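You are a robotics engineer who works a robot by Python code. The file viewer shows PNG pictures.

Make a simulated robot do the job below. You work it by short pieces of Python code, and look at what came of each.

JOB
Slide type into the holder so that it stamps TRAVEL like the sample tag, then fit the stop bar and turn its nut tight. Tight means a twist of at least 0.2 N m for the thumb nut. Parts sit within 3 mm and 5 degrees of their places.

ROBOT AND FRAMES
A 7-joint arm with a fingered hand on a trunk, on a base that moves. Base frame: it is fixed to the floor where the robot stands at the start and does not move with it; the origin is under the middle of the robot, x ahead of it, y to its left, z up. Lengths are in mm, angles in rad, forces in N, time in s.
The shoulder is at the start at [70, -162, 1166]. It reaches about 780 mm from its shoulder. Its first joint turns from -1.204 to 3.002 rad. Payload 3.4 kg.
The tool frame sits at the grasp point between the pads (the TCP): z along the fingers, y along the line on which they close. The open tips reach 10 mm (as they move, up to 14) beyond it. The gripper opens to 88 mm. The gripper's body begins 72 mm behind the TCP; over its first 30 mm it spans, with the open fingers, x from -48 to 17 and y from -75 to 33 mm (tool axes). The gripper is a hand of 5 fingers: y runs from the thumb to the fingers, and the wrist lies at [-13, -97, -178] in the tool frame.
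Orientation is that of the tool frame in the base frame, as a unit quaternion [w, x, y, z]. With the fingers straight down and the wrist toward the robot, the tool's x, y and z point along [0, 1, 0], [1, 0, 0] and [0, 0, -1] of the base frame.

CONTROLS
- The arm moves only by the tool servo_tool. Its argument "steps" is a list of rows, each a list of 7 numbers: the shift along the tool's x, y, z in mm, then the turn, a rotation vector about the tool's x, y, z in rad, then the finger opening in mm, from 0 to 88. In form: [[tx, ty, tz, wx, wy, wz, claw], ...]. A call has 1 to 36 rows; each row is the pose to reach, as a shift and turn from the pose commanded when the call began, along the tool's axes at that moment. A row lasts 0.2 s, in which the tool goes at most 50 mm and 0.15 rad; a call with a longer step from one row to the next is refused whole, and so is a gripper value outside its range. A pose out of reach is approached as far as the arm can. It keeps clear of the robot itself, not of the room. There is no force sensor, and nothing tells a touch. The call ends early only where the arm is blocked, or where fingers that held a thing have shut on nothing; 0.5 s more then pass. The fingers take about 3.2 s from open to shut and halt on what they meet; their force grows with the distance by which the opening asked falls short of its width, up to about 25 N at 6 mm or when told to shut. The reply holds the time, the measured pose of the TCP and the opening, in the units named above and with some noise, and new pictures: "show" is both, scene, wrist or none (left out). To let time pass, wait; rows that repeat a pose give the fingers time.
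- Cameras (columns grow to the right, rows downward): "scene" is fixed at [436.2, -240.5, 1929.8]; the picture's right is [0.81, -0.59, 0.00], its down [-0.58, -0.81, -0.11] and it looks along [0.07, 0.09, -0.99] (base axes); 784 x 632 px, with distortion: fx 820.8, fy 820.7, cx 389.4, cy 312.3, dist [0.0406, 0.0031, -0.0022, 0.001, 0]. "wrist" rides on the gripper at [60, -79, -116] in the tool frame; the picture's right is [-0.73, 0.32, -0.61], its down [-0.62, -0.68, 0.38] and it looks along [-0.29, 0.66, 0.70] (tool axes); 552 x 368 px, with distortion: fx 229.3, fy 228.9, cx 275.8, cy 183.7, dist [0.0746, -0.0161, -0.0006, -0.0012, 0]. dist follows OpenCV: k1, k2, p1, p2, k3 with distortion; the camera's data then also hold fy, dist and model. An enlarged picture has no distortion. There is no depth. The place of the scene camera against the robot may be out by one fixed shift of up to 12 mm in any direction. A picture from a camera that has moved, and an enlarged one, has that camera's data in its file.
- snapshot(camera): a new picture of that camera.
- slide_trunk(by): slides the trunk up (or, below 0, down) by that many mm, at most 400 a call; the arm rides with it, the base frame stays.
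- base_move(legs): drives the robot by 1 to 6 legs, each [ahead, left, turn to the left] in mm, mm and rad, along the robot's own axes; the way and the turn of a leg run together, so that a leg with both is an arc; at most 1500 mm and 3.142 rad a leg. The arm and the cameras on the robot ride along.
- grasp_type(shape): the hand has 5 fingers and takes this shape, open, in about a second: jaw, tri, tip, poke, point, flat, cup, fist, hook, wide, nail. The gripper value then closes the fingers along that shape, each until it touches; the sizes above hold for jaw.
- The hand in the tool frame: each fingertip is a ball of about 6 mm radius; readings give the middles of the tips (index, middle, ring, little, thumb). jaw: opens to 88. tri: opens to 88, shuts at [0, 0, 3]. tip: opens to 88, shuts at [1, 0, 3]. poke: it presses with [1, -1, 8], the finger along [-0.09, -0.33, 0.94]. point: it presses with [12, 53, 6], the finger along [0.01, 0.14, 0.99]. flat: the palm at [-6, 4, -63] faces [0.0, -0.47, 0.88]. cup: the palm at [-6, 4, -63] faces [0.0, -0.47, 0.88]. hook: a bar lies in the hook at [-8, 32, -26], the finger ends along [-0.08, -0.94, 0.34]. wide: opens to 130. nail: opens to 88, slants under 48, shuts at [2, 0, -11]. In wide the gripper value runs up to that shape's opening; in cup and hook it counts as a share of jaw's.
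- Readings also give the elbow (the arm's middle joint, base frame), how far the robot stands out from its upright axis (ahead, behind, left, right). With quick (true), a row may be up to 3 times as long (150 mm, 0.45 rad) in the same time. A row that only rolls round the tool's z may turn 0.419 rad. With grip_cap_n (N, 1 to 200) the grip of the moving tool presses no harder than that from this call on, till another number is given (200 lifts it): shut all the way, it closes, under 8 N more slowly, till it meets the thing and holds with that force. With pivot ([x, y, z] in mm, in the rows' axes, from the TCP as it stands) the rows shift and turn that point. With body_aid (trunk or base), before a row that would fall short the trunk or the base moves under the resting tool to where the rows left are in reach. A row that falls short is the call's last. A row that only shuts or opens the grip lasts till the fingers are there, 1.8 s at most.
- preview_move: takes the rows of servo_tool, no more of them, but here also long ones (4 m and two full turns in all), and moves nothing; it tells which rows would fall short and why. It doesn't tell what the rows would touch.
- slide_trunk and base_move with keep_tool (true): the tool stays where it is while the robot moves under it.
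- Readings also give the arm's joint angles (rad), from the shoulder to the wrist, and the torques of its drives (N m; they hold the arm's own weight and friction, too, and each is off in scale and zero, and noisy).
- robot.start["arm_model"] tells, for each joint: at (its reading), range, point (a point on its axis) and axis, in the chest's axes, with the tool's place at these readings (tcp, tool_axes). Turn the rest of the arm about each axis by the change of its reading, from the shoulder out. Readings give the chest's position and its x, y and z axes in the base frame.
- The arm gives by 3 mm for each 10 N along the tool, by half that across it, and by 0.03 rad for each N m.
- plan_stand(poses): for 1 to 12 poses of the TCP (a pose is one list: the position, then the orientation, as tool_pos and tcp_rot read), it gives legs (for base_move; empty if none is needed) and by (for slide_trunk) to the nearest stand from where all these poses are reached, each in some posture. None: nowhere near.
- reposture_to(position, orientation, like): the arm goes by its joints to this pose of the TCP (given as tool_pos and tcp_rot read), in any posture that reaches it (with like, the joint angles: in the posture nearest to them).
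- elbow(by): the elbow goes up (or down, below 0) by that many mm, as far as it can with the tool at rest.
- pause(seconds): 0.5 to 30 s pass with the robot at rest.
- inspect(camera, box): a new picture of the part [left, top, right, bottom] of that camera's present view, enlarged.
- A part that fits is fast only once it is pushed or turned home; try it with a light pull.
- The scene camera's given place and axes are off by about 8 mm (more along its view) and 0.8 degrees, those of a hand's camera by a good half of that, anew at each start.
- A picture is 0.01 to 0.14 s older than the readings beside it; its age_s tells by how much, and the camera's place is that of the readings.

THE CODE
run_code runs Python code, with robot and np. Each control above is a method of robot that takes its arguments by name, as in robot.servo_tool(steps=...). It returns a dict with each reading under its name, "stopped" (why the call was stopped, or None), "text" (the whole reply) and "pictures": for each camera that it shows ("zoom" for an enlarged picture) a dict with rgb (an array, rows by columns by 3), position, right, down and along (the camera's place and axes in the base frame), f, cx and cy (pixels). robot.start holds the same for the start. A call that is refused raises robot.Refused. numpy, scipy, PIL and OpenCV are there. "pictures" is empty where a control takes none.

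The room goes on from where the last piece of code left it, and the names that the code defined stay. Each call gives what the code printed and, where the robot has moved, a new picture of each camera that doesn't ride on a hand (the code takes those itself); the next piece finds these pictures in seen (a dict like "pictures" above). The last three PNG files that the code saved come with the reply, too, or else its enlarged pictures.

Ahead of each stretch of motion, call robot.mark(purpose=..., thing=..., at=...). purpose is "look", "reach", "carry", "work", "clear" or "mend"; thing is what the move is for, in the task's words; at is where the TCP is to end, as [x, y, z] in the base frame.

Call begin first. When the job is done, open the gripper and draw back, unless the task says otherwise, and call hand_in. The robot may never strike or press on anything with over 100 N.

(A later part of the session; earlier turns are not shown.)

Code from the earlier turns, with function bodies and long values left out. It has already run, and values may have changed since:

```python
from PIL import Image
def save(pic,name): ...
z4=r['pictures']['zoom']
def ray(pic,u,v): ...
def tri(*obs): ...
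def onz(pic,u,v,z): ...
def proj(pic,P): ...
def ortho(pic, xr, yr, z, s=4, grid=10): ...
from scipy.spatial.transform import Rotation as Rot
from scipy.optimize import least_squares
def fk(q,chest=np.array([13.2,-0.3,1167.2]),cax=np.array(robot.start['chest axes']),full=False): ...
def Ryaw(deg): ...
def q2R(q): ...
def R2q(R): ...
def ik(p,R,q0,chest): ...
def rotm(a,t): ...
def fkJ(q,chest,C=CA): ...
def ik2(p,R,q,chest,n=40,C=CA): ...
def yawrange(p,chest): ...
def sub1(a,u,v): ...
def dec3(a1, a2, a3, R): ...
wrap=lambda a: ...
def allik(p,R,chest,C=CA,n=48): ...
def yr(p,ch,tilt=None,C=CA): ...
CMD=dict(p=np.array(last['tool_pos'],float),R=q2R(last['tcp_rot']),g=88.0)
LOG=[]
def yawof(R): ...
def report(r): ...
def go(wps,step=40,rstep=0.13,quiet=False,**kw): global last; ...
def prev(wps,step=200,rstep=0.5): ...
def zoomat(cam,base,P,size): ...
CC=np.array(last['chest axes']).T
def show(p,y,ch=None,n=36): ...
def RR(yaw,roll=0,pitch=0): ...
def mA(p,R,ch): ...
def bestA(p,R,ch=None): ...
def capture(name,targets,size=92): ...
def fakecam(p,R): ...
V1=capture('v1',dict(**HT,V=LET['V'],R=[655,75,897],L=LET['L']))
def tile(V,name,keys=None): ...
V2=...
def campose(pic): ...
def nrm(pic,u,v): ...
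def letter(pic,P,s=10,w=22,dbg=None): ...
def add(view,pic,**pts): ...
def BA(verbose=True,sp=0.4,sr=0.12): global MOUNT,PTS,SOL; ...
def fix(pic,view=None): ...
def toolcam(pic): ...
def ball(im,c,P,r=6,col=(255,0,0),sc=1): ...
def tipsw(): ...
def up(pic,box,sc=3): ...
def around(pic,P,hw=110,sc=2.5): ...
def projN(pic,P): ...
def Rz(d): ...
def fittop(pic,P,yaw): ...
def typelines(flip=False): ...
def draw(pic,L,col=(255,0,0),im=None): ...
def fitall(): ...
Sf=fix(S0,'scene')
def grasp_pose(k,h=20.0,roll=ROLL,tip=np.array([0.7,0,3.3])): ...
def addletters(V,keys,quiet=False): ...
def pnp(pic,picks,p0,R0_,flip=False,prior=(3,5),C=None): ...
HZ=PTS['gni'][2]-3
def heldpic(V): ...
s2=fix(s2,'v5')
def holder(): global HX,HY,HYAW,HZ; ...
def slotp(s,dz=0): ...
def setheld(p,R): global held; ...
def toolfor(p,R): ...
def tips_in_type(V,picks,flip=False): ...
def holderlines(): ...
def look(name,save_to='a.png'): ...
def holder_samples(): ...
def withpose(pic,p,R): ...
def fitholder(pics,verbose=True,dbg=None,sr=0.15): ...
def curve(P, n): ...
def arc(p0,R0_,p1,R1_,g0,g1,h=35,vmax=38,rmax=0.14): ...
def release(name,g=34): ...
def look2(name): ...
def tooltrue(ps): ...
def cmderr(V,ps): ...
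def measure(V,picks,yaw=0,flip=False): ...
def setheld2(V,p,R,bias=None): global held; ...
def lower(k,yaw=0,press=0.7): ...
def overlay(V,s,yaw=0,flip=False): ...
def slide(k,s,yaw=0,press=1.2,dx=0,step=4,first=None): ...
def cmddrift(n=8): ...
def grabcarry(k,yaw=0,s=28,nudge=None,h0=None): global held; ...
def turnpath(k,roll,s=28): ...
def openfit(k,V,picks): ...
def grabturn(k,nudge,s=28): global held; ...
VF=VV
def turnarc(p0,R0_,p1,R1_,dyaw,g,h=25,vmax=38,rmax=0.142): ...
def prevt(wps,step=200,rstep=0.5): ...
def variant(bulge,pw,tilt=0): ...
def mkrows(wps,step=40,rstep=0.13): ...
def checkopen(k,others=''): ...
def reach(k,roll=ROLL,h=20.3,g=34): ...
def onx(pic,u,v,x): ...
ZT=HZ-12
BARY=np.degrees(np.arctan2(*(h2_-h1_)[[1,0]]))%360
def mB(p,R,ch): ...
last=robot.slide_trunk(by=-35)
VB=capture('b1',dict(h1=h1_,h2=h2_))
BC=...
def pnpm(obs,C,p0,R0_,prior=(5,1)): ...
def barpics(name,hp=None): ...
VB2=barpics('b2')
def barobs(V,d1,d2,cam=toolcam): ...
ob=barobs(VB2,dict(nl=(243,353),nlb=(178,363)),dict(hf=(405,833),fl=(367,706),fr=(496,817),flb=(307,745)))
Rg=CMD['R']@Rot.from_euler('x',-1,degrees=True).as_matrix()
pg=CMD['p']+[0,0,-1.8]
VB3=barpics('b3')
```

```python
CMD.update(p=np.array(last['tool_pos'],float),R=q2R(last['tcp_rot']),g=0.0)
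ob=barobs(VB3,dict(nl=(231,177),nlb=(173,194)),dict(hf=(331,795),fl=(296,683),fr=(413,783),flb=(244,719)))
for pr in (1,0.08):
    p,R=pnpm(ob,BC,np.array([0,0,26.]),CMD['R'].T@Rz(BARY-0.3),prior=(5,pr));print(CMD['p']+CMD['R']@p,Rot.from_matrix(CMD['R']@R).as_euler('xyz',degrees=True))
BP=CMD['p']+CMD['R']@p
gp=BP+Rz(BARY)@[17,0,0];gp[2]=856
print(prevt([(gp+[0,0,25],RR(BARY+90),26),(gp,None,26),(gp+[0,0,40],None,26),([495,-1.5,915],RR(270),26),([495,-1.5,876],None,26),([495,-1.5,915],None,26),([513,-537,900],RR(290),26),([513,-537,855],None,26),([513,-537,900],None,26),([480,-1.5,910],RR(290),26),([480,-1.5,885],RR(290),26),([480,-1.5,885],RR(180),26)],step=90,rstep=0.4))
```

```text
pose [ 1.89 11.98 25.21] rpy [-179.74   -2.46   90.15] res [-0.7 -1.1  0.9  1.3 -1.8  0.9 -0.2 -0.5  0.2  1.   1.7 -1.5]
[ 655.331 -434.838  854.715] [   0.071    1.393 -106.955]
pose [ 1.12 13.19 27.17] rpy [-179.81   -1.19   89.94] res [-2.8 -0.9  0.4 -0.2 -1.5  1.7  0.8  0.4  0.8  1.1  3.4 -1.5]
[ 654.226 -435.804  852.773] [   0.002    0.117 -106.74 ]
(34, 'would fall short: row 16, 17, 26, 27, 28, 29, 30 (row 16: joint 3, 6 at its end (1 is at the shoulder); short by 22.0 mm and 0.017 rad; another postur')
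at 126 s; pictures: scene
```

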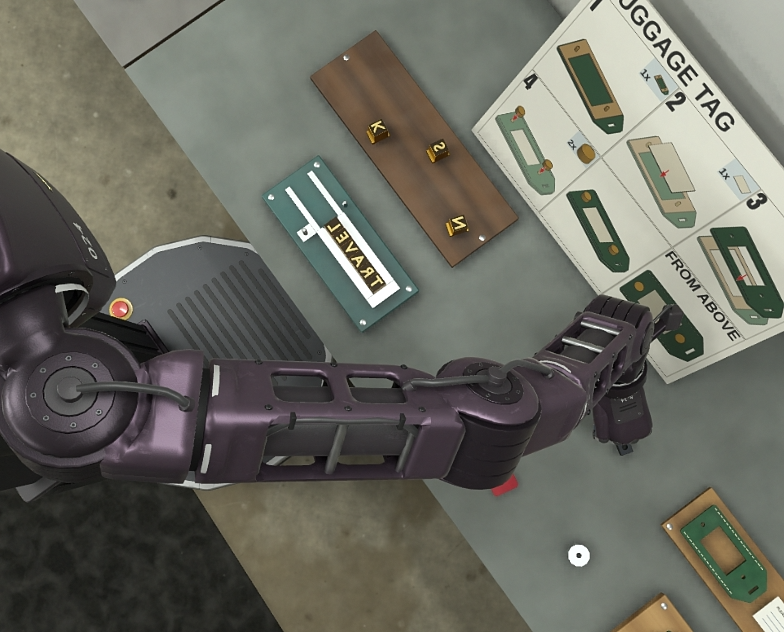

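```python
CH=np.array(last['chest position'])+[6,0,0]
def best(p,R,ch,sgn,neg3=True):
    o=[x for x in allik(p,R,ch,C=CC,n=72) if x[1][5]*sgn>0 and x[1][0]<2 and (x[1][2]<-0.8 or not neg3)]
    return (round(float(o[0][0]),2),o[0][1].round(2)) if o else -1
for dz in (0,35,80):
    for roll in (-10,0,10):print(dz,roll,'270',best([495,-1.5,876],RR(270,roll),CH+[0,0,dz],1),best([495,-1.5,910],RR(270,roll),CH+[0,0,dz],1))
print('90',best([495,-1.5,876],RR(90),CH,-1),best([495,-1.5,876],RR(90),CH,1))
for s_ in(17,-17):
    g_=BP+Rz(BARY)@[s_,0,3];print(s_,best(g_,RR(343),CH,1),best(g_,RR(343),CH,-1))
for y in (0,30,60,90,120,150,180,210,240,270):print('stud',y,best([480,-1.5,880],RR(y),CH,-1),best([480,-1.5,880],RR(y),CH,1))
for y in (240,270,300,330,360,375):print('nut',y,best([513,-537,856],RR(y),CH,-1),best([513,-537,856],RR(y),CH,1))
```

```text
0 -10 270 (0.07, array([ 1.34, -0.08, -2.45,  1.58, -1.56,  1.34,  0.1 ])) (0.09, array([ 1.47, -0.11, -2.48,  1.69, -1.47,  1.29,  0.12]))
0 0 270 (0.06, array([ 1.36, -0.13, -2.51,  1.68, -1.68,  1.31,  0.36])) (0.08, array([ 1.46, -0.11, -2.47,  1.79, -1.64,  1.33,  0.38]))
0 10 270 (0.01, array([ 1.32, -0.14, -2.51,  1.74, -1.84,  1.4 ,  0.59])) (0.04, array([ 1.45, -0.18, -2.52,  1.86, -1.76,  1.35,  0.64]))
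35 -10 270 (0.09, array([ 1.24, -0.09, -2.47,  1.45, -1.6 ,  1.33,  0.05])) (0.07, array([ 1.34, -0.08, -2.45,  1.58, -1.56,  1.34,  0.09]))
35 0 270 (0.06, array([ 1.23, -0.1 , -2.47,  1.55, -1.78,  1.36,  0.3 ])) (0.06, array([ 1.36, -0.13, -2.51,  1.68, -1.68,  1.31,  0.35]))
35 10 270 (0.02, array([ 1.22, -0.15, -2.54,  1.61, -1.89,  1.37,  0.55])) (0.02, array([ 1.32, -0.14, -2.51,  1.74, -1.85,  1.4 ,  0.59]))
80 -10 270 (0.1, array([ 1.09, -0.11, -2.47,  1.24, -1.66,  1.32, -0.04])) (0.09, array([ 1.2 , -0.1 , -2.47,  1.4 , -1.62,  1.32,  0.03]))
80 0 270 (0.08, array([ 1.08, -0.11, -2.49,  1.35, -1.83,  1.33,  0.22])) (0.06, array([ 1.19, -0.1 , -2.48,  1.5 , -1.79,  1.35,  0.28]))
80 10 270 (0.01, array([ 1.05, -0.11, -2.5 ,  1.41, -2.  ,  1.4 ,  0.45])) (0.01, array([ 1.19, -0.15, -2.55,  1.56, -1.9 ,  1.37,  0.53]))
90 (0.64, array([ 0.95,  0.77, -1.88,  1.87,  1.13, -0.45, -0.41])) (0.55, array([ 0.42,  0.75, -1.15,  1.87, -2.03,  0.86,  2.41]))
17 (0.54, array([ 0.99,  1.03, -2.02,  0.91, -2.04,  0.03, -2.21])) (0.88, array([ 0.79,  1.06, -1.61,  0.91,  1.35, -0.15,  0.45]))
-17 (0.6, array([ 0.68,  1.05, -1.37,  1.03, -2.26,  0.28, -2.34])) (1.0, array([ 0.75,  1.05, -1.51,  1.03,  0.84, -0.25,  0.92]))
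stud 0 (0.1, array([-0.19,  0.4 , -0.82,  2.13, -0.37, -1.31,  0.93])) (0.09, array([-0.19,  0.4 , -0.82,  2.13,  2.77,  1.31, -2.21]))
stud 30 (0.37, array([ 0.11,  0.71, -1.1 ,  2.14, -0.03, -1.04,  0.78])) -1
stud 60 (0.44, array([ 1.01,  0.76, -2.12,  2.07,  0.02, -0.63,  1.07])) (0.13, array([ 0.43,  0.83, -1.37,  2.07, -2.74,  0.73, -2.82]))
stud 90 (0.58, array([ 0.99,  0.77, -1.96,  1.93,  1.  , -0.43, -0.26])) (0.52, array([ 0.43,  0.78, -1.22,  1.93, -2.07,  0.83,  2.48]))
stud 120 (0.69, array([ 1.01,  0.68, -1.88,  1.77,  1.64, -0.7 , -1.23])) (0.69, array([ 1.01,  0.68, -1.88,  1.77, -1.5 ,  0.7 ,  1.91]))
stud 150 (0.48, array([ 1.18,  0.48, -2.09,  1.63,  1.93, -0.88, -1.74])) (0.48, array([ 1.18,  0.48, -2.09,  1.63, -1.21,  0.88,  1.4 ]))
stud 180 (0.32, array([ 1.28,  0.27, -2.25,  1.54,  2.  , -1.05, -2.11])) (0.32, array([ 1.28,  0.27, -2.25,  1.54, -1.14,  1.05,  1.03]))
stud 210 (0.2, array([ 1.33,  0.08, -2.36,  1.53,  1.92, -1.16, -2.38])) (0.2, array([ 1.33,  0.08, -2.36,  1.53, -1.22,  1.16,  0.76]))
stud 240 (0.13, array([ 1.36, -0.05, -2.44,  1.6 ,  1.73, -1.25, -2.58])) (0.13, array([ 1.36, -0.05, -2.44,  1.6 , -1.41,  1.25,  0.57]))
stud 270 (0.05, array([ 1.34, -0.11, -2.47,  1.73,  1.42, -1.36, -2.73])) (0.05, array([ 1.34, -0.11, -2.47,  1.73, -1.72,  1.36,  0.41]))
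nut 240 (0.43, array([ 0.98,  1.02, -2.03,  0.86,  1.28, -0.98,  2.32])) (0.43, array([ 0.98,  1.02, -2.03,  0.86, -1.86,  0.98, -0.83]))
nut 270 (0.62, array([ 0.88,  1.19, -1.89,  1.14,  0.8 , -0.79,  2.23])) (0.52, array([ 0.88,  1.19, -1.89,  1.14, -2.34,  0.79, -0.91]))
nut 300 (0.92, array([ 0.6 ,  1.3 , -1.6 ,  1.2 ,  0.41, -0.49,  2.03])) (0.17, array([ 0.15,  1.26, -0.94,  1.2 , -2.69,  0.56, -1.39]))
nut 330 (1.03, array([ 0.18,  1.29, -1.09,  1.06,  0.61, -0.06,  1.25])) (0.74, array([ 0.63,  1.31, -1.76,  1.06,  2.13,  0.11, -0.05]))
nut 360 (0.45, array([ 0.74,  1.18, -2.1 ,  0.68, -2.41, -0.6 , -2.  ])) (0.64, array([ 0.61,  1.2 , -1.81,  0.68,  0.49,  0.57,  1.24]))
nut 375 -1 -1
at 126 s; pictures: none, as the robot has not moved
```

```python
gp=BP+Rz(BARY)@[-18,0,0];Rg=RR(BARY+90);print(gp)
HANDP=np.array([[0,0,8],[0,55,8],[0,-57,8],[-48,20,-50],[20,50,-50],[-48,-57,-109],[20,30,-109],[80,-79,-116],[60,-100,-116],[60,-79,-96],[-13,-97,-178]])
def simrep(p0,R0_,p1,R1_,qb):
    qa=ik2(np.array(p0,float),R0_,np.array(last['joint angles']),CH,n=8,C=CC)[0]
    for s in np.linspace(0,1,11):
        p,R,_,P=fkJ(qa+(qb-qa)*s,CH,CC);H=p+HANDP@R.T
        dcard=((742+0.635*(H[:,2]-854))-H[:,0])*0.844
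        print(p.round(),R[:,2].round(2),'minz',H[:,2].min().round(),'card',dcard.min().round(),P[3].round())
qb=best(gp+[0,0,75],Rg,CH,-1)[1];print(qb,best(gp+[0,0,75],Rg,CH,1))
simrep(CMD['p']+[-10,0,55],CMD['R'],gp+[0,0,75],Rg,qb)
```

```text
[ 659.393 -418.561  852.773]
[ 0.82  1.23 -1.44  1.32  0.87 -0.43  0.88] (0.6, array([ 0.68,  1.22, -1.23,  1.32, -2.26,  0.47, -2.35]))
[ 647. -422.  935.] [-0.01 -0.02 -1.  ] minz 926.0 card 100.0 [ 466. -330. 1283.]
[ 647. -366.  903.] [ 0.2   0.25 -0.95] minz 878.0 card 85.0 [ 456. -338. 1274.]
[ 659. -318.  893.] [ 0.44  0.37 -0.82] minz 855.0 card 68.0 [ 445. -345. 1267.]
[ 681. -288.  900.] [ 0.66  0.33 -0.67] minz 856.0 card 55.0 [ 433. -353. 1261.]
[ 706. -280.  914.] [ 0.8   0.17 -0.57] minz 874.0 card 48.0 [ 421. -360. 1256.]
[ 726. -293.  930.] [ 0.83 -0.06 -0.55] minz 899.0 card 44.0 [ 409. -367. 1253.]
[ 736. -320.  941.] [ 0.74 -0.27 -0.62] minz 921.0 card 30.0 [ 396. -373. 1250.]
[ 733. -355.  944.] [ 0.56 -0.39 -0.73] minz 936.0 card 23.0 [ 384. -380. 1250.]
[ 716. -387.  940.] [ 0.34 -0.37 -0.86] minz 928.0 card 26.0 [ 372. -386. 1250.]
[ 690. -410.  932.] [ 0.14 -0.23 -0.96] minz 918.0 card 39.0 [ 359. -392. 1252.]
[ 657. -419.  925.] [-0.01  0.   -1.  ] minz 916.0 card 61.0 [ 348. -397. 1255.]
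at 126 s; pictures: none, as the robot has not moved
```

```python
g0=np.r_[gp[:2],850]
path=[(g0+[0,0,30],RR(BARY+90),26),(g0,None,26),(g0+[0,0,40],None,26),([645,-400,900],RR(300),26),([625,-350,905],RR(255),26),([580,-240,910],RR(205),26),([530,-110,912],RR(155),26),([500,-20,912],RR(110),26),([494,-1.5,905],RR(90),26),([494,-1.5,870],None,26)]
print(prevt(path,step=90,rstep=0.25))
```

```text
(32, 'every row is in reach')
at 126 s; pictures: scene
```

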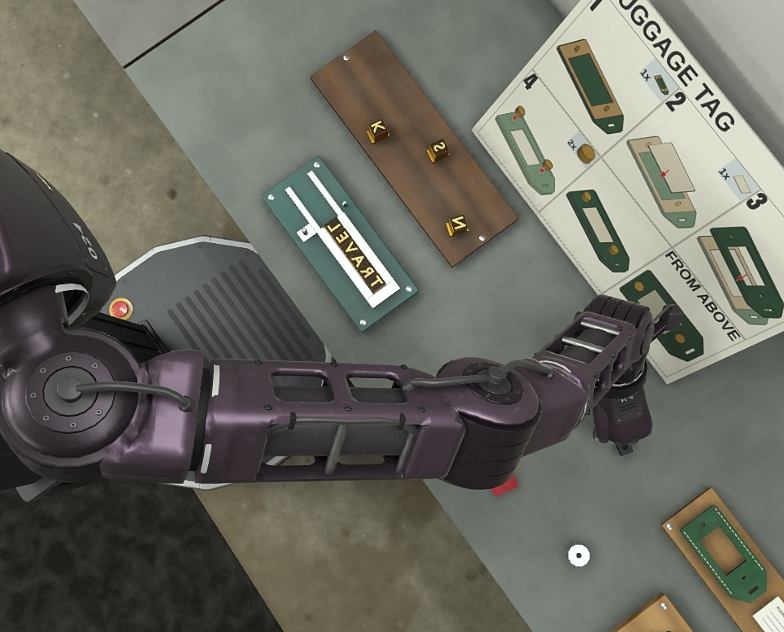

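```python
gp=BP+Rz(BARY)@[-19,0,0];Rg=RR(BARY+90);pa=np.r_[gp[:2],872]-Rg@[1,-1,0]
robot.mark(purpose='mend',thing='stop bar',at=list(pa))
last=robot.grasp_type(shape='nail');CMD['g']=88.;report(last)
n=12;R_0=CMD['R'].copy();p_0=CMD['p'].copy();rv=Rot.from_matrix(R_0.T@Rg).as_rotvec()
go([(p_0+(pa-p_0)*(i+1)/n,R_0@Rot.from_rotvec(rv*(i+1)/n).as_matrix(),27) for i in range(n)],rstep=0.149)
dr=cmddrift()
VB4=capture('b4',dict(h1=BP+Rz(BARY)@[-32,0,8],h2=BP+Rz(BARY)@[32,0,8],**tipsw()));save(VB4['base'],'a.png');tile(VB4,'b.png')
```

```text
t 126.7 pos [657.2, -422.4, 879.5] err [ 0.   0.  -0.2] rerr(deg) [0. 0. 0.] yaw -106.8 open 77.0 stopped None
   q [1.21, 0.707, -2.199, 0.819, -1.829, 1.114, -0.833] tq [12.35, 2.5, 1.24, -2.61, -0.27, 0.42, -0.03] tips [-0.1, 44.4, 2.4] [-0.4, -48.3, 1.0] chest [187.0, 45.9, 1340.7] [0.0009, -0.0021, 1.0]
t 129.6 pos [658.6, -419.3, 872.6] err [-1.8 -0.5  0.6] rerr(deg) [0.18 0.14 0.01] yaw -16.7 open 27.2 stopped None
   q [1.082, 1.091, -2.025, 1.14, -2.681, 0.187, -1.6] tq [9.46, 4.27, 2.66, -1.6, -0.06, 0.01, -0.02] tips [1.5, 20.4, -9.1] [0.1, -20.7, -10.7] chest [186.7, 46.2, 1340.9] [0.0003, -0.0026, 1.0]
   !! joints allow a turn about the tool's z of: [1.745, -0.873]
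cmd drift [-0.88  0.31  0.52] [0.12 0.16 0.24]
['h1', 'h2', 'th', 'ix']
at 130 s; pictures: scene, a.png, b.png
```

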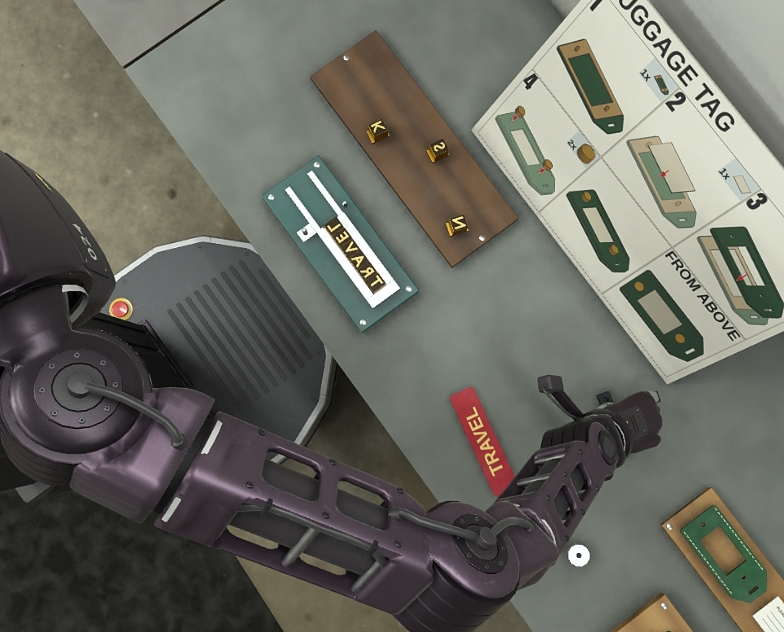

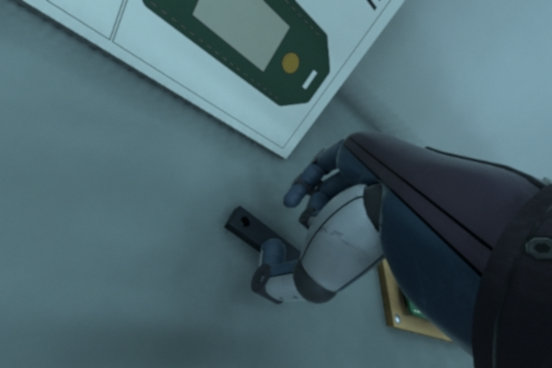

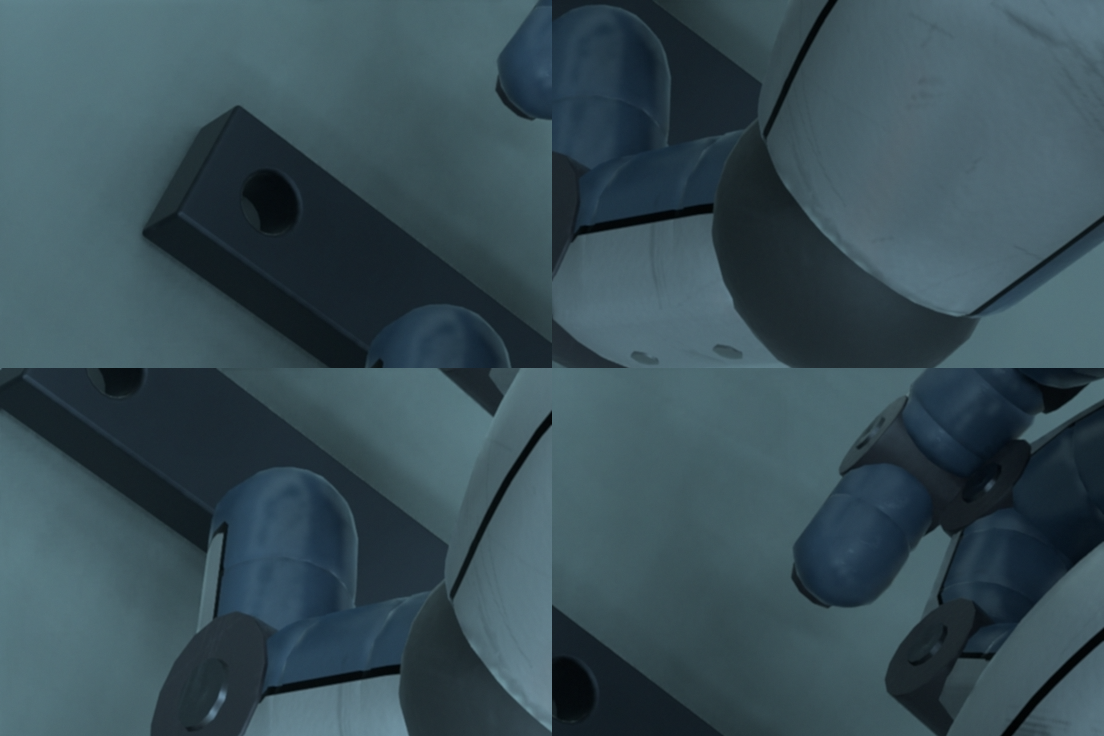

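```python
CMD['p']=CMD['p']+dr
BC.update(nr=[-40.8,-7.85,8],nrb=[-40.8,-7.85,0.2])
ob=[(toolcam(VB4['z']['h1']),dict(hn=(271,202),nl=(238,104),nr=(178,212),nrb=(141,235),nlb=(198,132)))]
p,R=pnpm(ob,BC,CMD['R'].T@(BP-CMD['p']),q2R(last['tcp_rot']).T@Rz(BARY),prior=(1.5,0.15))
ti,tt_=R.T@(VB4['tips'][0]-p),R.T@(VB4['tips'][4]-p);print('index',ti,'thumb',tt_,np.array(last['tool_pos'])+CMD['R']@p)
print('thumb DIP',onx(toolcam(VB4['z']['th']),208,326,6.5),'index DIP',onx(toolcam(VB4['z']['ix']),320,66,6.5),VB4['tips'])
```

```text
pose [-16.83  -0.67  20.68] rpy [179.86   0.15 179.88] res [-2.7  1.7 -1.2  1.4 -2.7  2.7  1.2 -1.2  5.9 -5. ]
index [-18.201  21.034  29.884] thumb [-16.885 -20.072  31.379] [ 653.13  -435.226  851.917]
thumb DIP [  6.5   -38.625 -18.884] index DIP [  6.5    33.203 -16.702] [[  1.5  20.4  -9.1]
 [ -7.7  -2.3 -39.4]
 [-20.   -5.7 -47.7]
 [-31.   -6.7 -51.9]
 [  0.1 -20.7 -10.7]]
at 130 s; pictures: none, as the robot has not moved
```

```python
Rg=CMD['R']@Rot.from_euler('x',-1.5,degrees=True).as_matrix();pg=CMD['p']+CMD['R']@[1.2,-0.3,0]+[0,0,-25.5]
robot.mark(purpose='mend',thing='stop bar',at=list(pg))
go([(pg+[0,0,6],Rg,27,6.6),(pg,Rg,27,3.1)])
go([(pg,Rg,0)],grip_cap_n=6)
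def barpics2(name):
    V=capture(name,{});c=fix(V['base'])
    V['z']['h1']=zoomat('wrist',c,CMD['p']+CMD['R']@[8,0,-10],92);V['z']['far']=zoomat('wrist',c,CMD['p']+CMD['R']@[-50,-5,-8],92);V['z']['wide']=zoomat('wrist',c,CMD['p']+CMD['R']@[-8,-8,0],240)
    ims=[np.clip(255*(V['z'][k]['rgb'][:368]/255.)**0.6,0,255).astype(np.uint8) for k in('h1','wide')]
    Image.fromarray(np.vstack(ims)).resize((828,1104),Image.BICUBIC).save('b.png');return V
VB5=barpics2('b5')
```

```text
t 131.2 pos [659.6, -417.6, 847.6] err [ 0.1 -0.3  0.6] rerr(deg) [-0.13 -0.12  0.1 ] yaw -16.6 open 27.2 stopped None
   q [0.845, 1.051, -1.723, 1.049, -2.742, 0.185, -1.676] tq [8.53, 6.67, 2.62, -0.96, -0.12, -0.01, -0.02] tips [1.5, 20.4, -9.1] [0.1, -20.7, -10.7] chest [186.1, 45.9, 1340.4] [0.0004, -0.0024, 1.0]
   !! joints allow a turn about the tool's z of: [1.571, -0.698]
t 132.7 pos [659.7, -417.7, 847.9] err [ 0.2 -0.4  0.9] rerr(deg) [-0.13 -0.12  0.1 ] yaw -16.6 open 10.8 stopped None
   q [0.845, 1.051, -1.723, 1.049, -2.744, 0.185, -1.676] tq [8.74, 6.79, 2.59, -1.02, -0.06, -0.06, -0.04] tips [2.1, 10.6, -10.4] [1.5, -14.1, -11.8] chest [186.1, 45.9, 1340.5] [0.0004, -0.0024, 1.0]
   !! joints allow a turn about the tool's z of: [1.571, -0.698]
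at 133 s; pictures: scene, b.png
```

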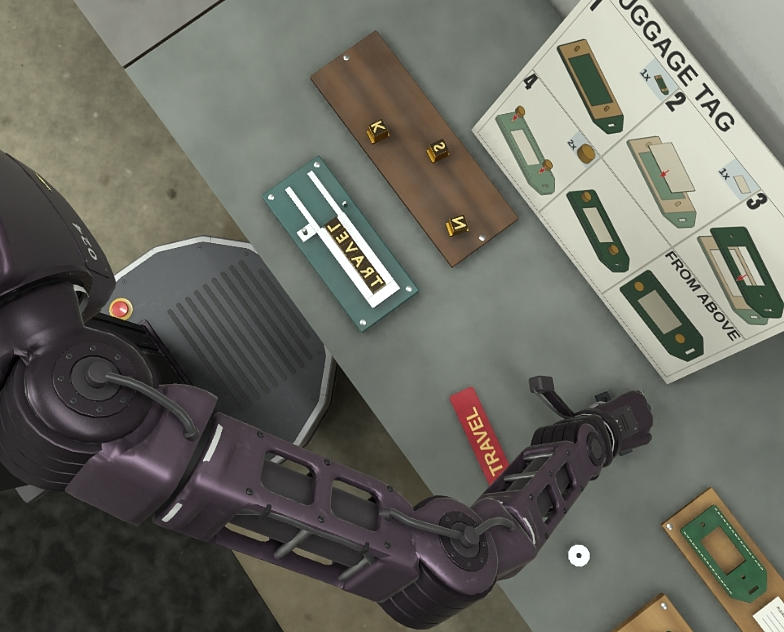

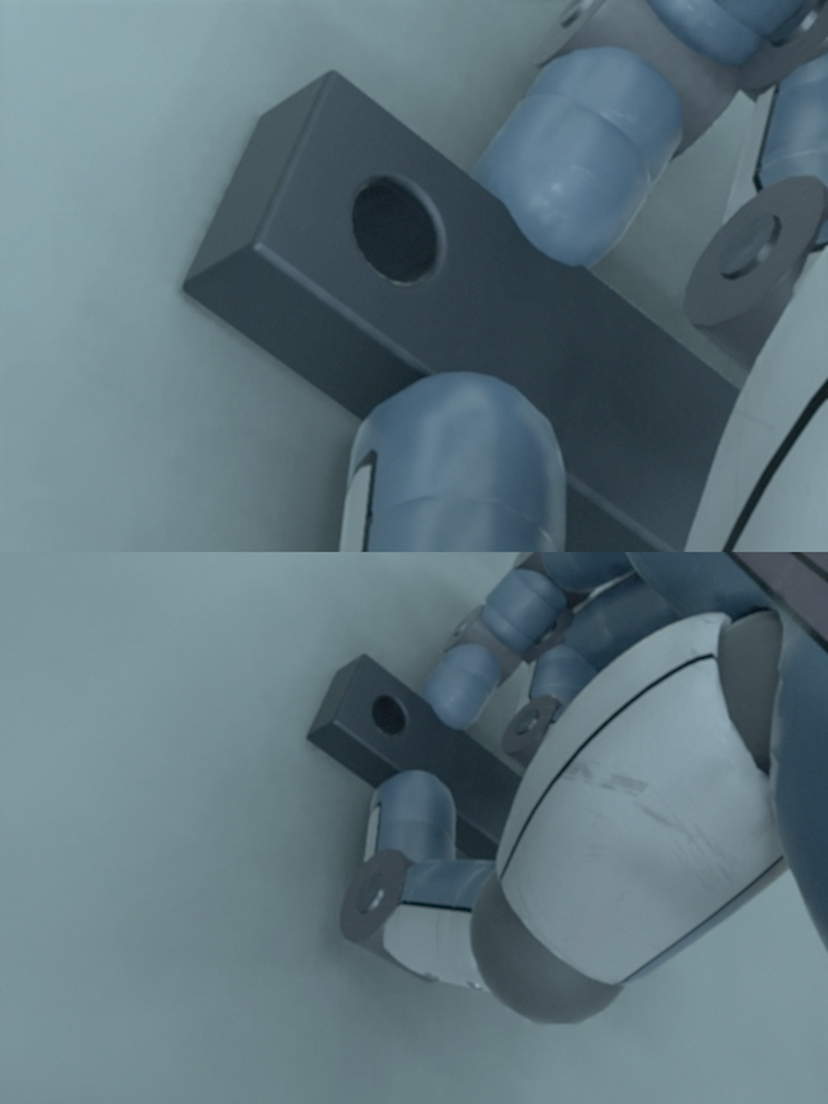

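```python
def barfit(V,d,prior=(3,0.15),cam=toolcam,p0=None,R0_=None):
    cv={k:((u+.5)/1.5-.5,(v+.5)/1.5-.5) for k,(u,v) in d.items()}
    p,R=pnpm([(cam(V['z']['h1']),cv)],BC,np.array([-18,-1.5,-4.]) if p0 is None else p0,V['R'].T@Rz(BARY) if R0_ is None else R0_,prior=prior)
    print('index',R.T@(V['tips'][0]-p),'thumb',R.T@(V['tips'][4]-p));return p,R
d5=dict(hn=(399,229),nl=(332,69),nr=(256,247),nrb=(181,289),nlb=(260,118))
for pr in (0.15,3):p,R=barfit(VB5,d5,(3,pr))
for cmd,r_ in LOG[-8:]:
    q=np.array(r_['joint angles']);print(q,r_['joint torques'])
```

```text
pose [-18.51  -2.9   -5.63] rpy [177.95  -0.05 179.76] res [-3.4  3.8  1.3  0.6 -4.3  0.7  1.  -1.4  5.9 -3.9]
index [-20.556  13.402   5.24 ] thumb [-20.061 -11.335   5.755]
pose [-17.67  -4.31  -7.48] rpy [174.13  -0.42 179.17] res [-1.4  2.4 -1.2 -0.7 -0.1 -1.4  1.7  1.   0.8 -1.4]
index [-19.572  14.835   4.316] thumb [-19.341  -9.885   3.184]
[ 1.173  0.346 -2.145  1.37  -1.154  1.107  0.881] [12.27, 0.31, 2.96, 1.03, 0.28, 0.36, -0.03]
[ 1.215  0.716 -2.197  0.824 -1.817  1.107 -0.843] [12.64, 2.64, 1.22, -3.03, -0.24, 0.32, -0.06]
[ 1.141  0.661 -2.175  0.695 -1.787  1.066 -0.894] [12.34, 2.5, 0.93, -2.78, -0.27, 0.28, -0.01]
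[ 1.136  0.648 -2.18   0.677 -1.791  1.077 -0.888] [11.28, 2.17, 1.06, -2.39, -0.1, 0.16, -0.04]
[ 1.21   0.709 -2.199  0.82  -1.829  1.115 -0.831] [11.75, 2.46, 1.48, -3.01, -0.22, 0.35, -0.06]
[ 1.082  1.091 -2.025  1.14  -2.681  0.187 -1.6  ] [9.46, 4.27, 2.66, -1.6, -0.06, 0.01, -0.02]
[ 0.845  1.051 -1.723  1.049 -2.742  0.185 -1.676] [8.53, 6.67, 2.62, -0.96, -0.12, -0.01, -0.02]
[ 0.845  1.051 -1.723  1.049 -2.744  0.185 -1.676] [8.74, 6.79, 2.59, -1.02, -0.06, -0.06, -0.04]
at 133 s; pictures: none, as the robot has not moved
```

```python
pg=CMD['p'].copy()
robot.mark(purpose='carry',thing='stop bar',at=list(pg+[0,0,16]))
go([(pg+[0,0,16],None,0,8.1)])
VB6=barpics2('b6');save(zoomat('scene',Sf,[655,-420,870],110),'a.png')
```

```text
t 134.3 pos [660.0, -418.4, 863.7] err [ 0.5 -1.1  0.7] rerr(deg) [-0.13 -0.12  0.1 ] yaw -16.6 open 10.9 stopped None
   q [0.902, 1.094, -1.763, 1.126, -2.705, 0.218, -1.7] tq [9.21, 5.67, 2.94, -1.46, -0.05, -0.03, -0.07] tips [2.1, 10.6, -10.4] [2.0, -14.1, -11.9] chest [186.2, 45.7, 1340.4] [0.0005, -0.0026, 1.0]
   !! joints allow a turn about the tool's z of: [1.745, -0.698]
at 134 s; pictures: scene, b.png, a.png
```

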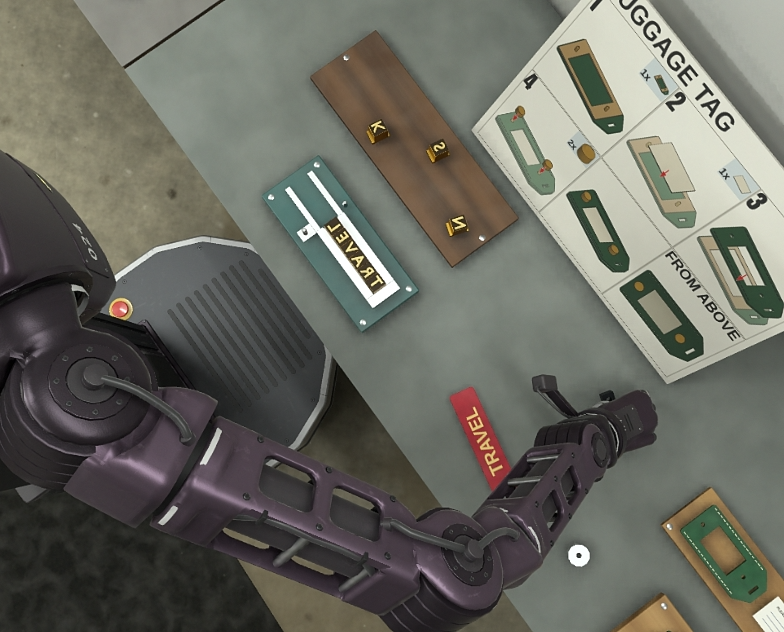

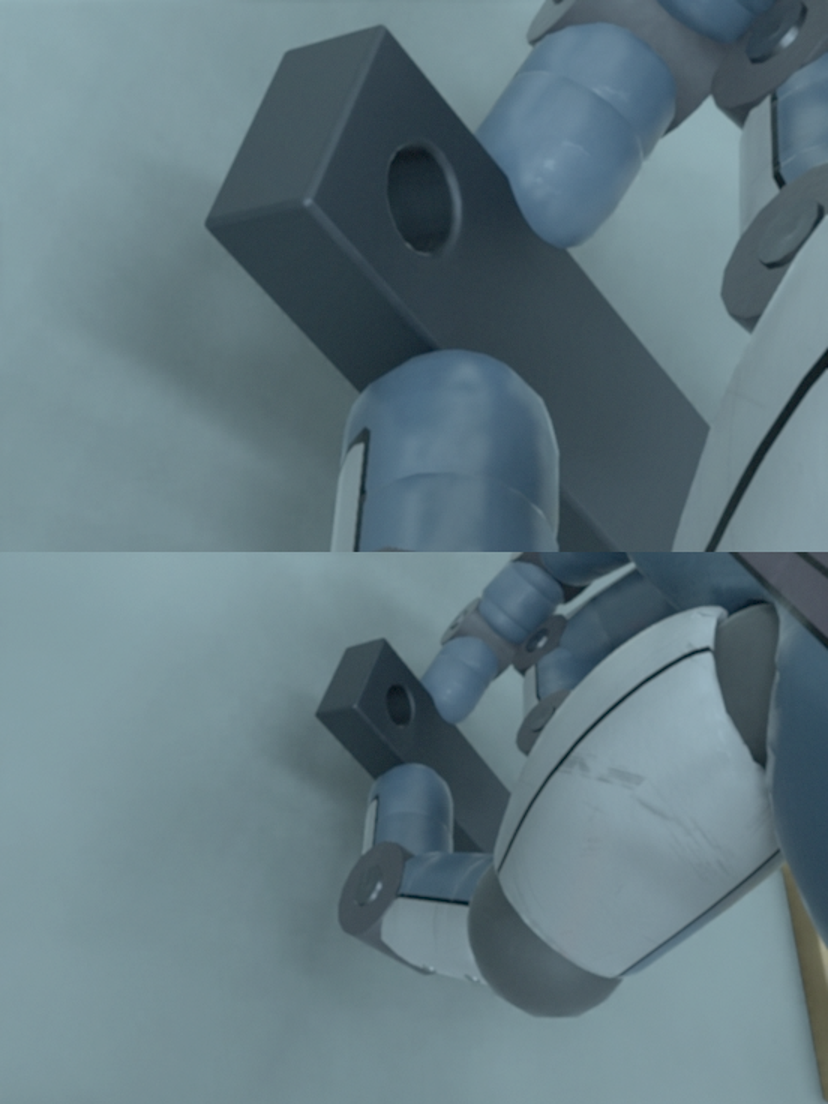

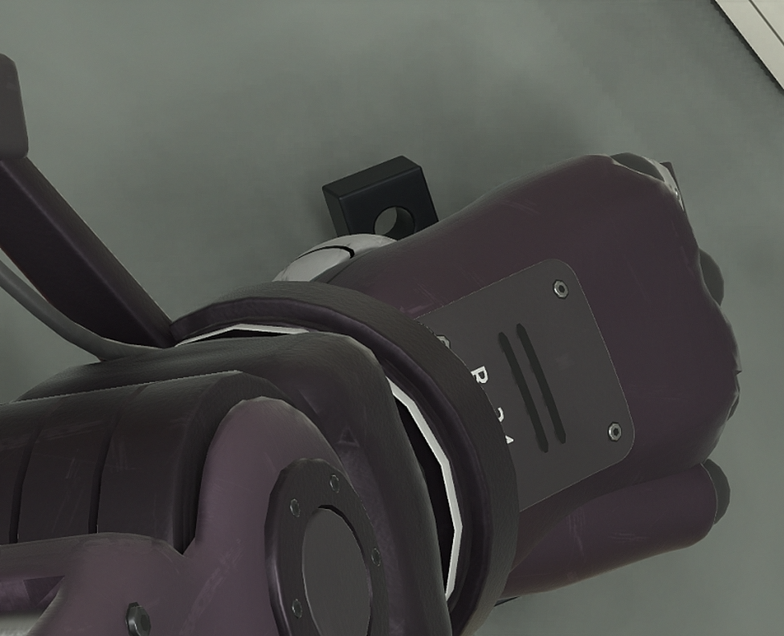

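```python
p6,R6=barfit(VB6,dict(hn=(423,199),nl=(383,23),nr=(306,203),nrb=(204,224),nlb=(286,52)),(3,20))
pg=CMD['p'].copy()
robot.mark(purpose='mend',thing='stop bar',at=list(pg+[0,0,10]))
go([(pg,None,0)],grip_cap_n=18)
go([(pg+[0,0,10],None,0,5.1)])
VB7=barpics2('b7')
```

```text
pose [-14.76  -5.6   -2.48] rpy [ 174.64  -15.74 -178.68] res [-1.2  2.  -1.3 -0.9 -0.3 -1.3  1.6  1.4  1.2 -1.3]
index [-18.731  15.459   4.415] thumb [-18.493  -9.276   3.725]
t 135.0 pos [660.4, -418.1, 863.7] err [ 0.9 -0.8  0.7] rerr(deg) [-0.13 -0.12  0.1 ] yaw -16.6 open 10.1 stopped None
   q [0.904, 1.094, -1.763, 1.126, -2.705, 0.218, -1.7] tq [8.81, 6.25, 2.92, -1.13, -0.11, -0.02, -0.03] tips [2.7, 11.1, -10.3] [1.5, -13.5, -10.4] chest [186.2, 45.7, 1340.4] [0.0005, -0.0025, 1.0]
   !! joints allow a turn about the tool's z of: [1.745, -0.698]
t 135.9 pos [659.0, -417.6, 873.2] err [-0.5 -0.3  0.2] rerr(deg) [-0.1   0.04  0.1 ] yaw -16.6 open 9.9 stopped None
   q [0.874, 1.131, -1.681, 1.178, -2.616, 0.257, -1.834] tq [9.2, 6.47, 3.09, -0.76, -0.08, -0.06, -0.07] tips [2.7, 11.1, -10.3] [1.5, -13.5, -10.4] chest [185.6, 45.8, 1339.5] [0.0005, -0.0025, 1.0]
   !! joints allow a turn about the tool's z of: [1.92, -0.873]
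at 136 s; pictures: scene, b.png
```

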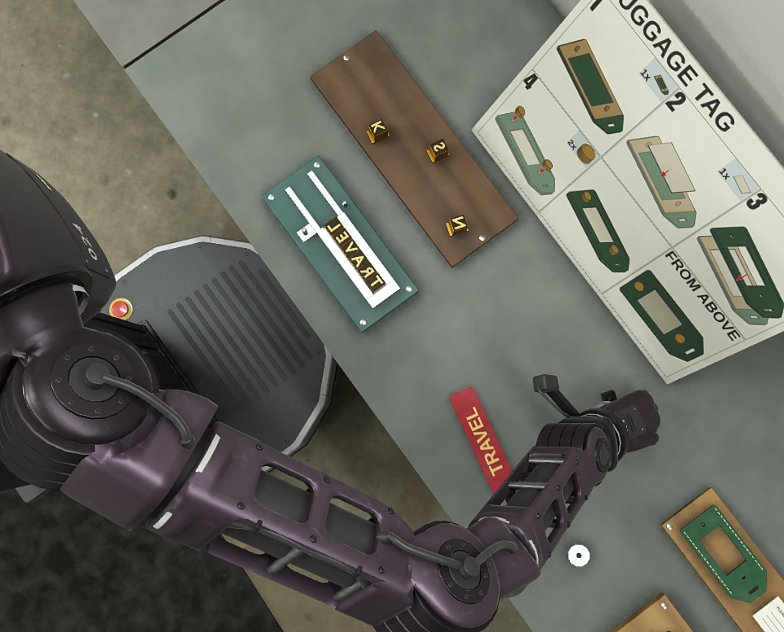

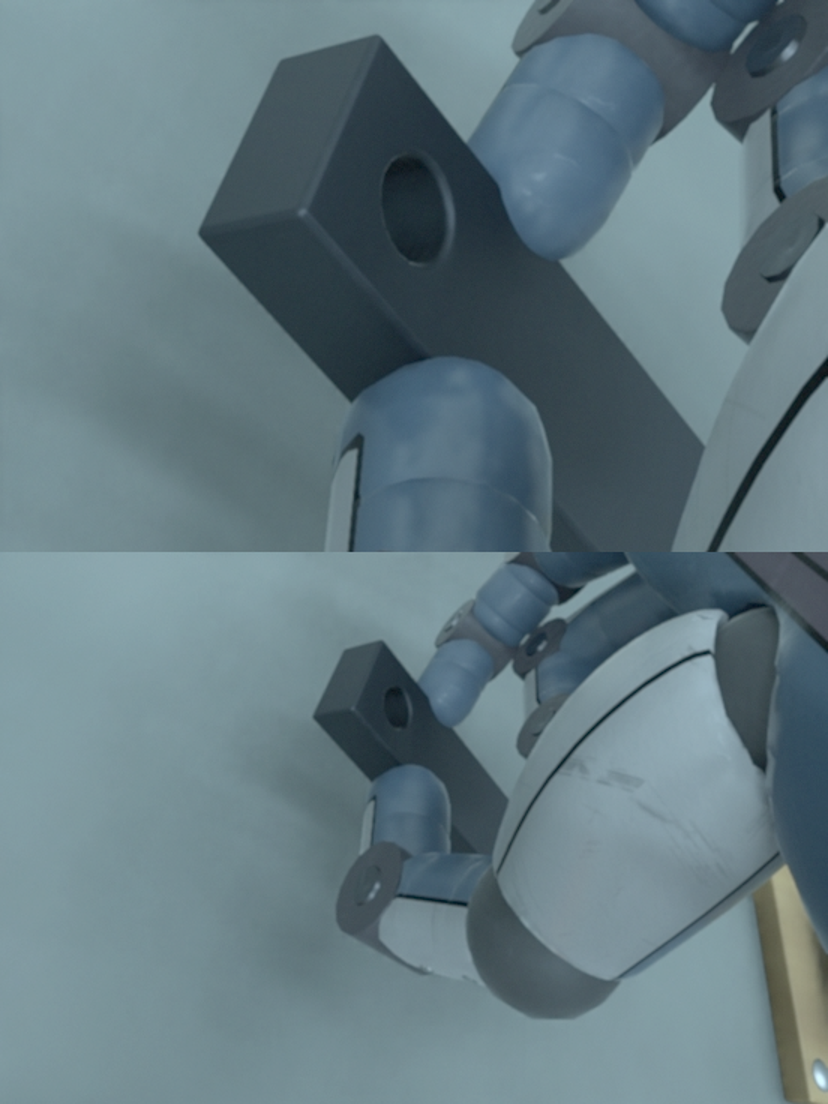

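```python
# refine the bar's end dimensions on views where it lay flat
def fdim(x):
    hw,th,hl=x[:3];C=dict(hn=[-32,0,th],hf=[32,0,th],nl=[-hl,hw,th],nr=[-hl,-hw,th],nrb=[-hl,-hw,0],nlb=[-hl,hw,0]);r=[]
    for i,(V,d) in enumerate([(VB4,dict(hn=(271,202),nl=(238,104),nr=(178,212),nrb=(141,235),nlb=(198,132)))]):
        R=V['R'].T@Rz(BARY+x[6]);r+=list((projN(toolcam(V['z']['h1']),np.array([C[k] for k in d])@R.T+x[3:6])-np.array(list(d.values()))).ravel())
    return np.r_[r,(hw-7.85)/0.05,x[6]/0.3]
s=least_squares(fdim,[7.85,8,40.8,-17,0,20,0]);print(s.x,s.fun.round(1))
ob=[(toolcam(VB4['z']['h1']),dict(hn=(271,202),nl=(238,104),nr=(178,212),nrb=(141,235),nlb=(198,132)))]
pnpm(ob,BC,np.array([-17,0,20.]),VB4['R'].T@Rz(BARY),prior=(3,20))
p7,R7=barfit(VB7,dict(hn=(418,208),nl=(380,34),nr=(300,212),nrb=(197,233),nlb=(280,61)),(3,20))
save(up(dict(VB4['z']['h1'],rgb=np.clip(255*(VB4['z']['h1']['rgb']/255.)**0.55,0,255).astype(np.uint8)),(120,80,340,260),4),'a.png')
```

```text
[  7.85    9.724  41.076 -18.364   2.127  26.215   0.298] [-0.2  0.3  0.4  1.4  0.8 -0.2 -1.8 -0.5  0.9 -1.   0.   1. ]
pose [-15.75  -3.57  17.63] rpy [ 174.47   -0.45 -179.52] res [-0.5  1.3 -1.9  0.5  0.9 -1.1  0.1  0.7  1.3 -1.3]
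pose [-14.11  -6.01  -2.5 ] rpy [ 174.57  -16.11 -178.37] res [-1.6  3.  -2.2 -1.8 -0.1 -1.3  2.   1.2  1.9 -1.1]
index [-18.774  16.292   4.253] thumb [-16.978  -8.213   2.552]
at 136 s; pictures: a.png
```

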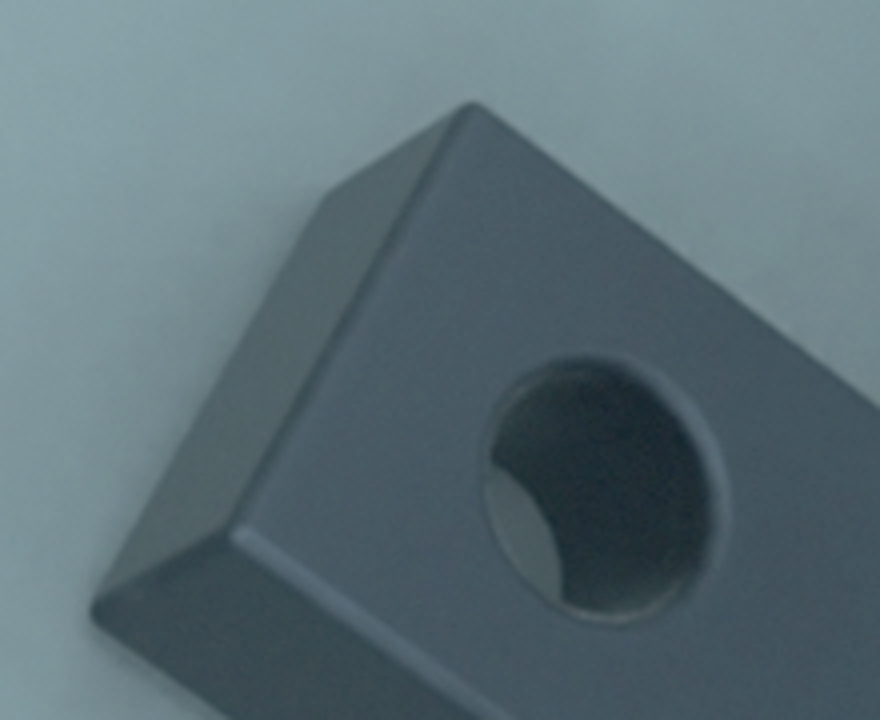

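```python
FL=[(VB,[(toolcam(VB['z']['h1']),dict(hn=(248,179),nl=(146,226),nlb=(110,233))),(toolcam(VB['z']['h2']),dict(hf=(250,183),fl=(229,103),fr=(311,172),flb=(193,126)))],[0,-1,27]),
(VB2,barobs(VB2,dict(nl=(243,353),nlb=(178,363)),dict(hf=(405,833),fl=(367,706),fr=(496,817),flb=(307,745))),[0,-2,9]),
(VB3,barobs(VB3,dict(nl=(231,177),nlb=(173,194),nrb=(338,304)),dict(hf=(331,795),fl=(296,683),fr=(413,783),flb=(244,719))),[1,13,27]),
(VB4,ob,[-17,0,21])]
def barC(hw,th,hl):return dict(hn=[-32,0,th],hf=[32,0,th],nl=[-hl,hw,th],nr=[-hl,-hw,th],nrb=[-hl,-hw,0],nlb=[-hl,hw,0],fl=[hl,hw,th],fr=[hl,-hw,th],flb=[hl,hw,0],frb=[hl,-hw,0])
def fdim(x):
    C=barC(*x[:3]);r=[]
    for i,(V,o,_) in enumerate(FL):
        e=x[3+6*i:9+6*i];R=V['R'].T@Rot.from_rotvec(np.radians(e[3:])).as_matrix()@Rz(BARY)
        for pc,d in o:r+=list((projN(pc,np.array([C[k] for k in d])@R.T+e[:3])-np.array(list(d.values()))).ravel())
        r+=list(e[3:]/[0.25,0.25,1])
    return np.array(r)
s=least_squares(fdim,np.r_[7.85,9,40.8,np.concatenate([np.r_[f[2],0,0,0] for f in FL])]);print(s.x[:3],np.sqrt(np.mean(s.fun**2)));
for i,f in enumerate(FL):print(s.x[3+6*i:9+6*i],f[0]['p']+f[0]['R']@s.x[3+6*i:6+6*i])
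BC=barC(*s.x[:3]);BTH=s.x[1]
p7,R7=barfit(VB7,dict(hn=(418,208),nl=(380,34),nr=(300,212),nrb=(197,233),nlb=(280,61)),(5,20))
```

```text
[ 7.722  8.741 40.7  ] 0.8281289152760024
[ 0.016 -1.103 28.559  0.051  0.08  -0.084] [ 657.371 -421.797  852.338]
[-0.06  -1.655 10.582 -0.069  0.177 -0.086] [ 657.582 -420.893  851.017]
[ 1.097 13.298 27.854 -0.014 -0.02   0.202] [ 654.17  -435.917  852.096]
[-16.699  -0.41   20.91    0.064   0.381   0.657] [ 653.366 -435.112  851.652]
pose [-15.45  -2.25   0.64] rpy [177.98 -15.34 179.98] res [-0.6 -0.1 -0.  -0.2  0.4 -0.4 -0.3  0.7  0.6 -0.1]
index [-20.389  13.149   6.215] thumb [-19.267 -11.451   5.76 ]
at 136 s; pictures: none, as the robot has not moved
```

```python
sv=withpose(VF['z']['st'],*VF['ps']);pv=withpose(VF['z']['pin'],*VF['ps']);z4f=fix(z4,'scene')
ST,e1=tri((sv,311,160),(fix(s2,'v5'),634,434),(z4f,257.5,444),(fix(V1['z']['st'],'v1'),252,217))
PN,e2=tri((pv,264.5,219),(z4f,517.5,269.5),(fix(V1['z']['pin'],'v1'),336,181),(fix(V2['z']['pin'],'v2'),376,138));print(ST,e1,PN,e2,HZ)
BYAW=np.degrees(np.arctan2(PN[1]-ST[1],PN[0]-ST[0]));BT=(ST+PN)/2;print(BYAW)
held=(p7,R7)
t1,R1_=toolfor(np.r_[BT[:2],ST[2]+8]-[1,0,1],Rz(BYAW));print(t1,R1_[:,2],yawof(R1_))
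from scipy.interpolate import PchipInterpolator
p0=CMD['p'].copy();R_0=CMD['R'].copy();dy=(BYAW+90)-(BARY+90);rv=Rot.from_matrix(R_0.T@Rz(-dy)@R1_).as_rotvec();print(dy,np.degrees(rv))
kn=[0,0.08,0.17,0.35,0.55,0.75,0.92,1]
PP=PchipInterpolator(kn,[p0,p0+[-3,3,16],[645,-400,903],[622,-345,915],[580,-240,920],[530,-110,920],[498,-18,914],t1+[0,0,8]])
n=34;wc=[(PP((i+1)/n),Rz(dy*(i+1)/n)@R_0@Rot.from_rotvec(rv*np.clip(((i+1)/n-0.55)/0.45,0,1)).as_matrix(),0,50) for i in range(n)]+[(t1,R1_,0,4.1)]
rows,_=mkrows(wc,rstep=0.149);print(len(rows),np.linalg.norm(np.diff(np.array(rows)[:,3:6],axis=0),axis=1).max())
print(prevt(wc[1:-1:2]+[(t1+[0,0,-25],R1_,0)]))
```

```text
[480.   -1.4 890.7] [0.2, 0.1, 0.1, 0.3] [543.8  -2.  882.6] [0.1, 0.0, 0.0, 0.1] 867.1463451541127
-0.5388158978827626
[495.859   0.821 894.31 ] [ 0.265  0.031 -0.964] 89.43931920711132
-253.85817547150825 [ -0.519 -15.34    0.092]
36 0.15610871302931198
(18, 'every row is in reach')
at 136 s; pictures: scene
```

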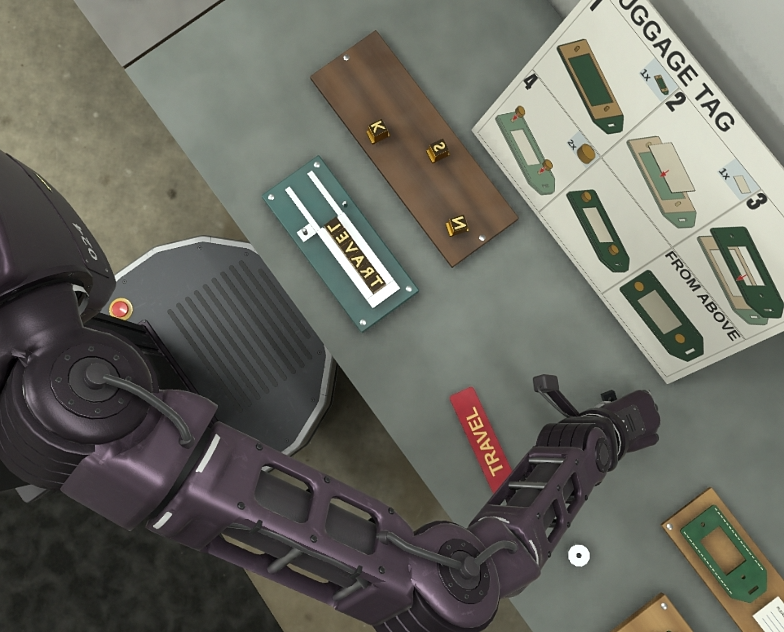

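```python
robot.mark(purpose='carry',thing='stop bar',at=list(t1))
go(wc[:19],rstep=0.149);VB8=barpics2('b8')
```

```text
t 140.9 pos [581.0, -233.4, 922.0] err [3.  1.4 2. ] rerr(deg) [-0.12  0.14  0.15] yaw -158.4 open 9.8 stopped None
   q [1.426, 0.63, -2.292, 1.318, -1.274, 1.414, 0.213] tq [13.05, 0.75, 2.4, -1.23, 0.09, 0.74, -0.07] tips [2.7, 11.1, -10.3] [1.5, -13.5, -10.4] chest [187.0, 47.3, 1341.3] [0.001, -0.0018, 1.0]
   !! joints allow a turn about the tool's z of: [2.793, -2.094]
at 141 s; pictures: scene, b.png
```

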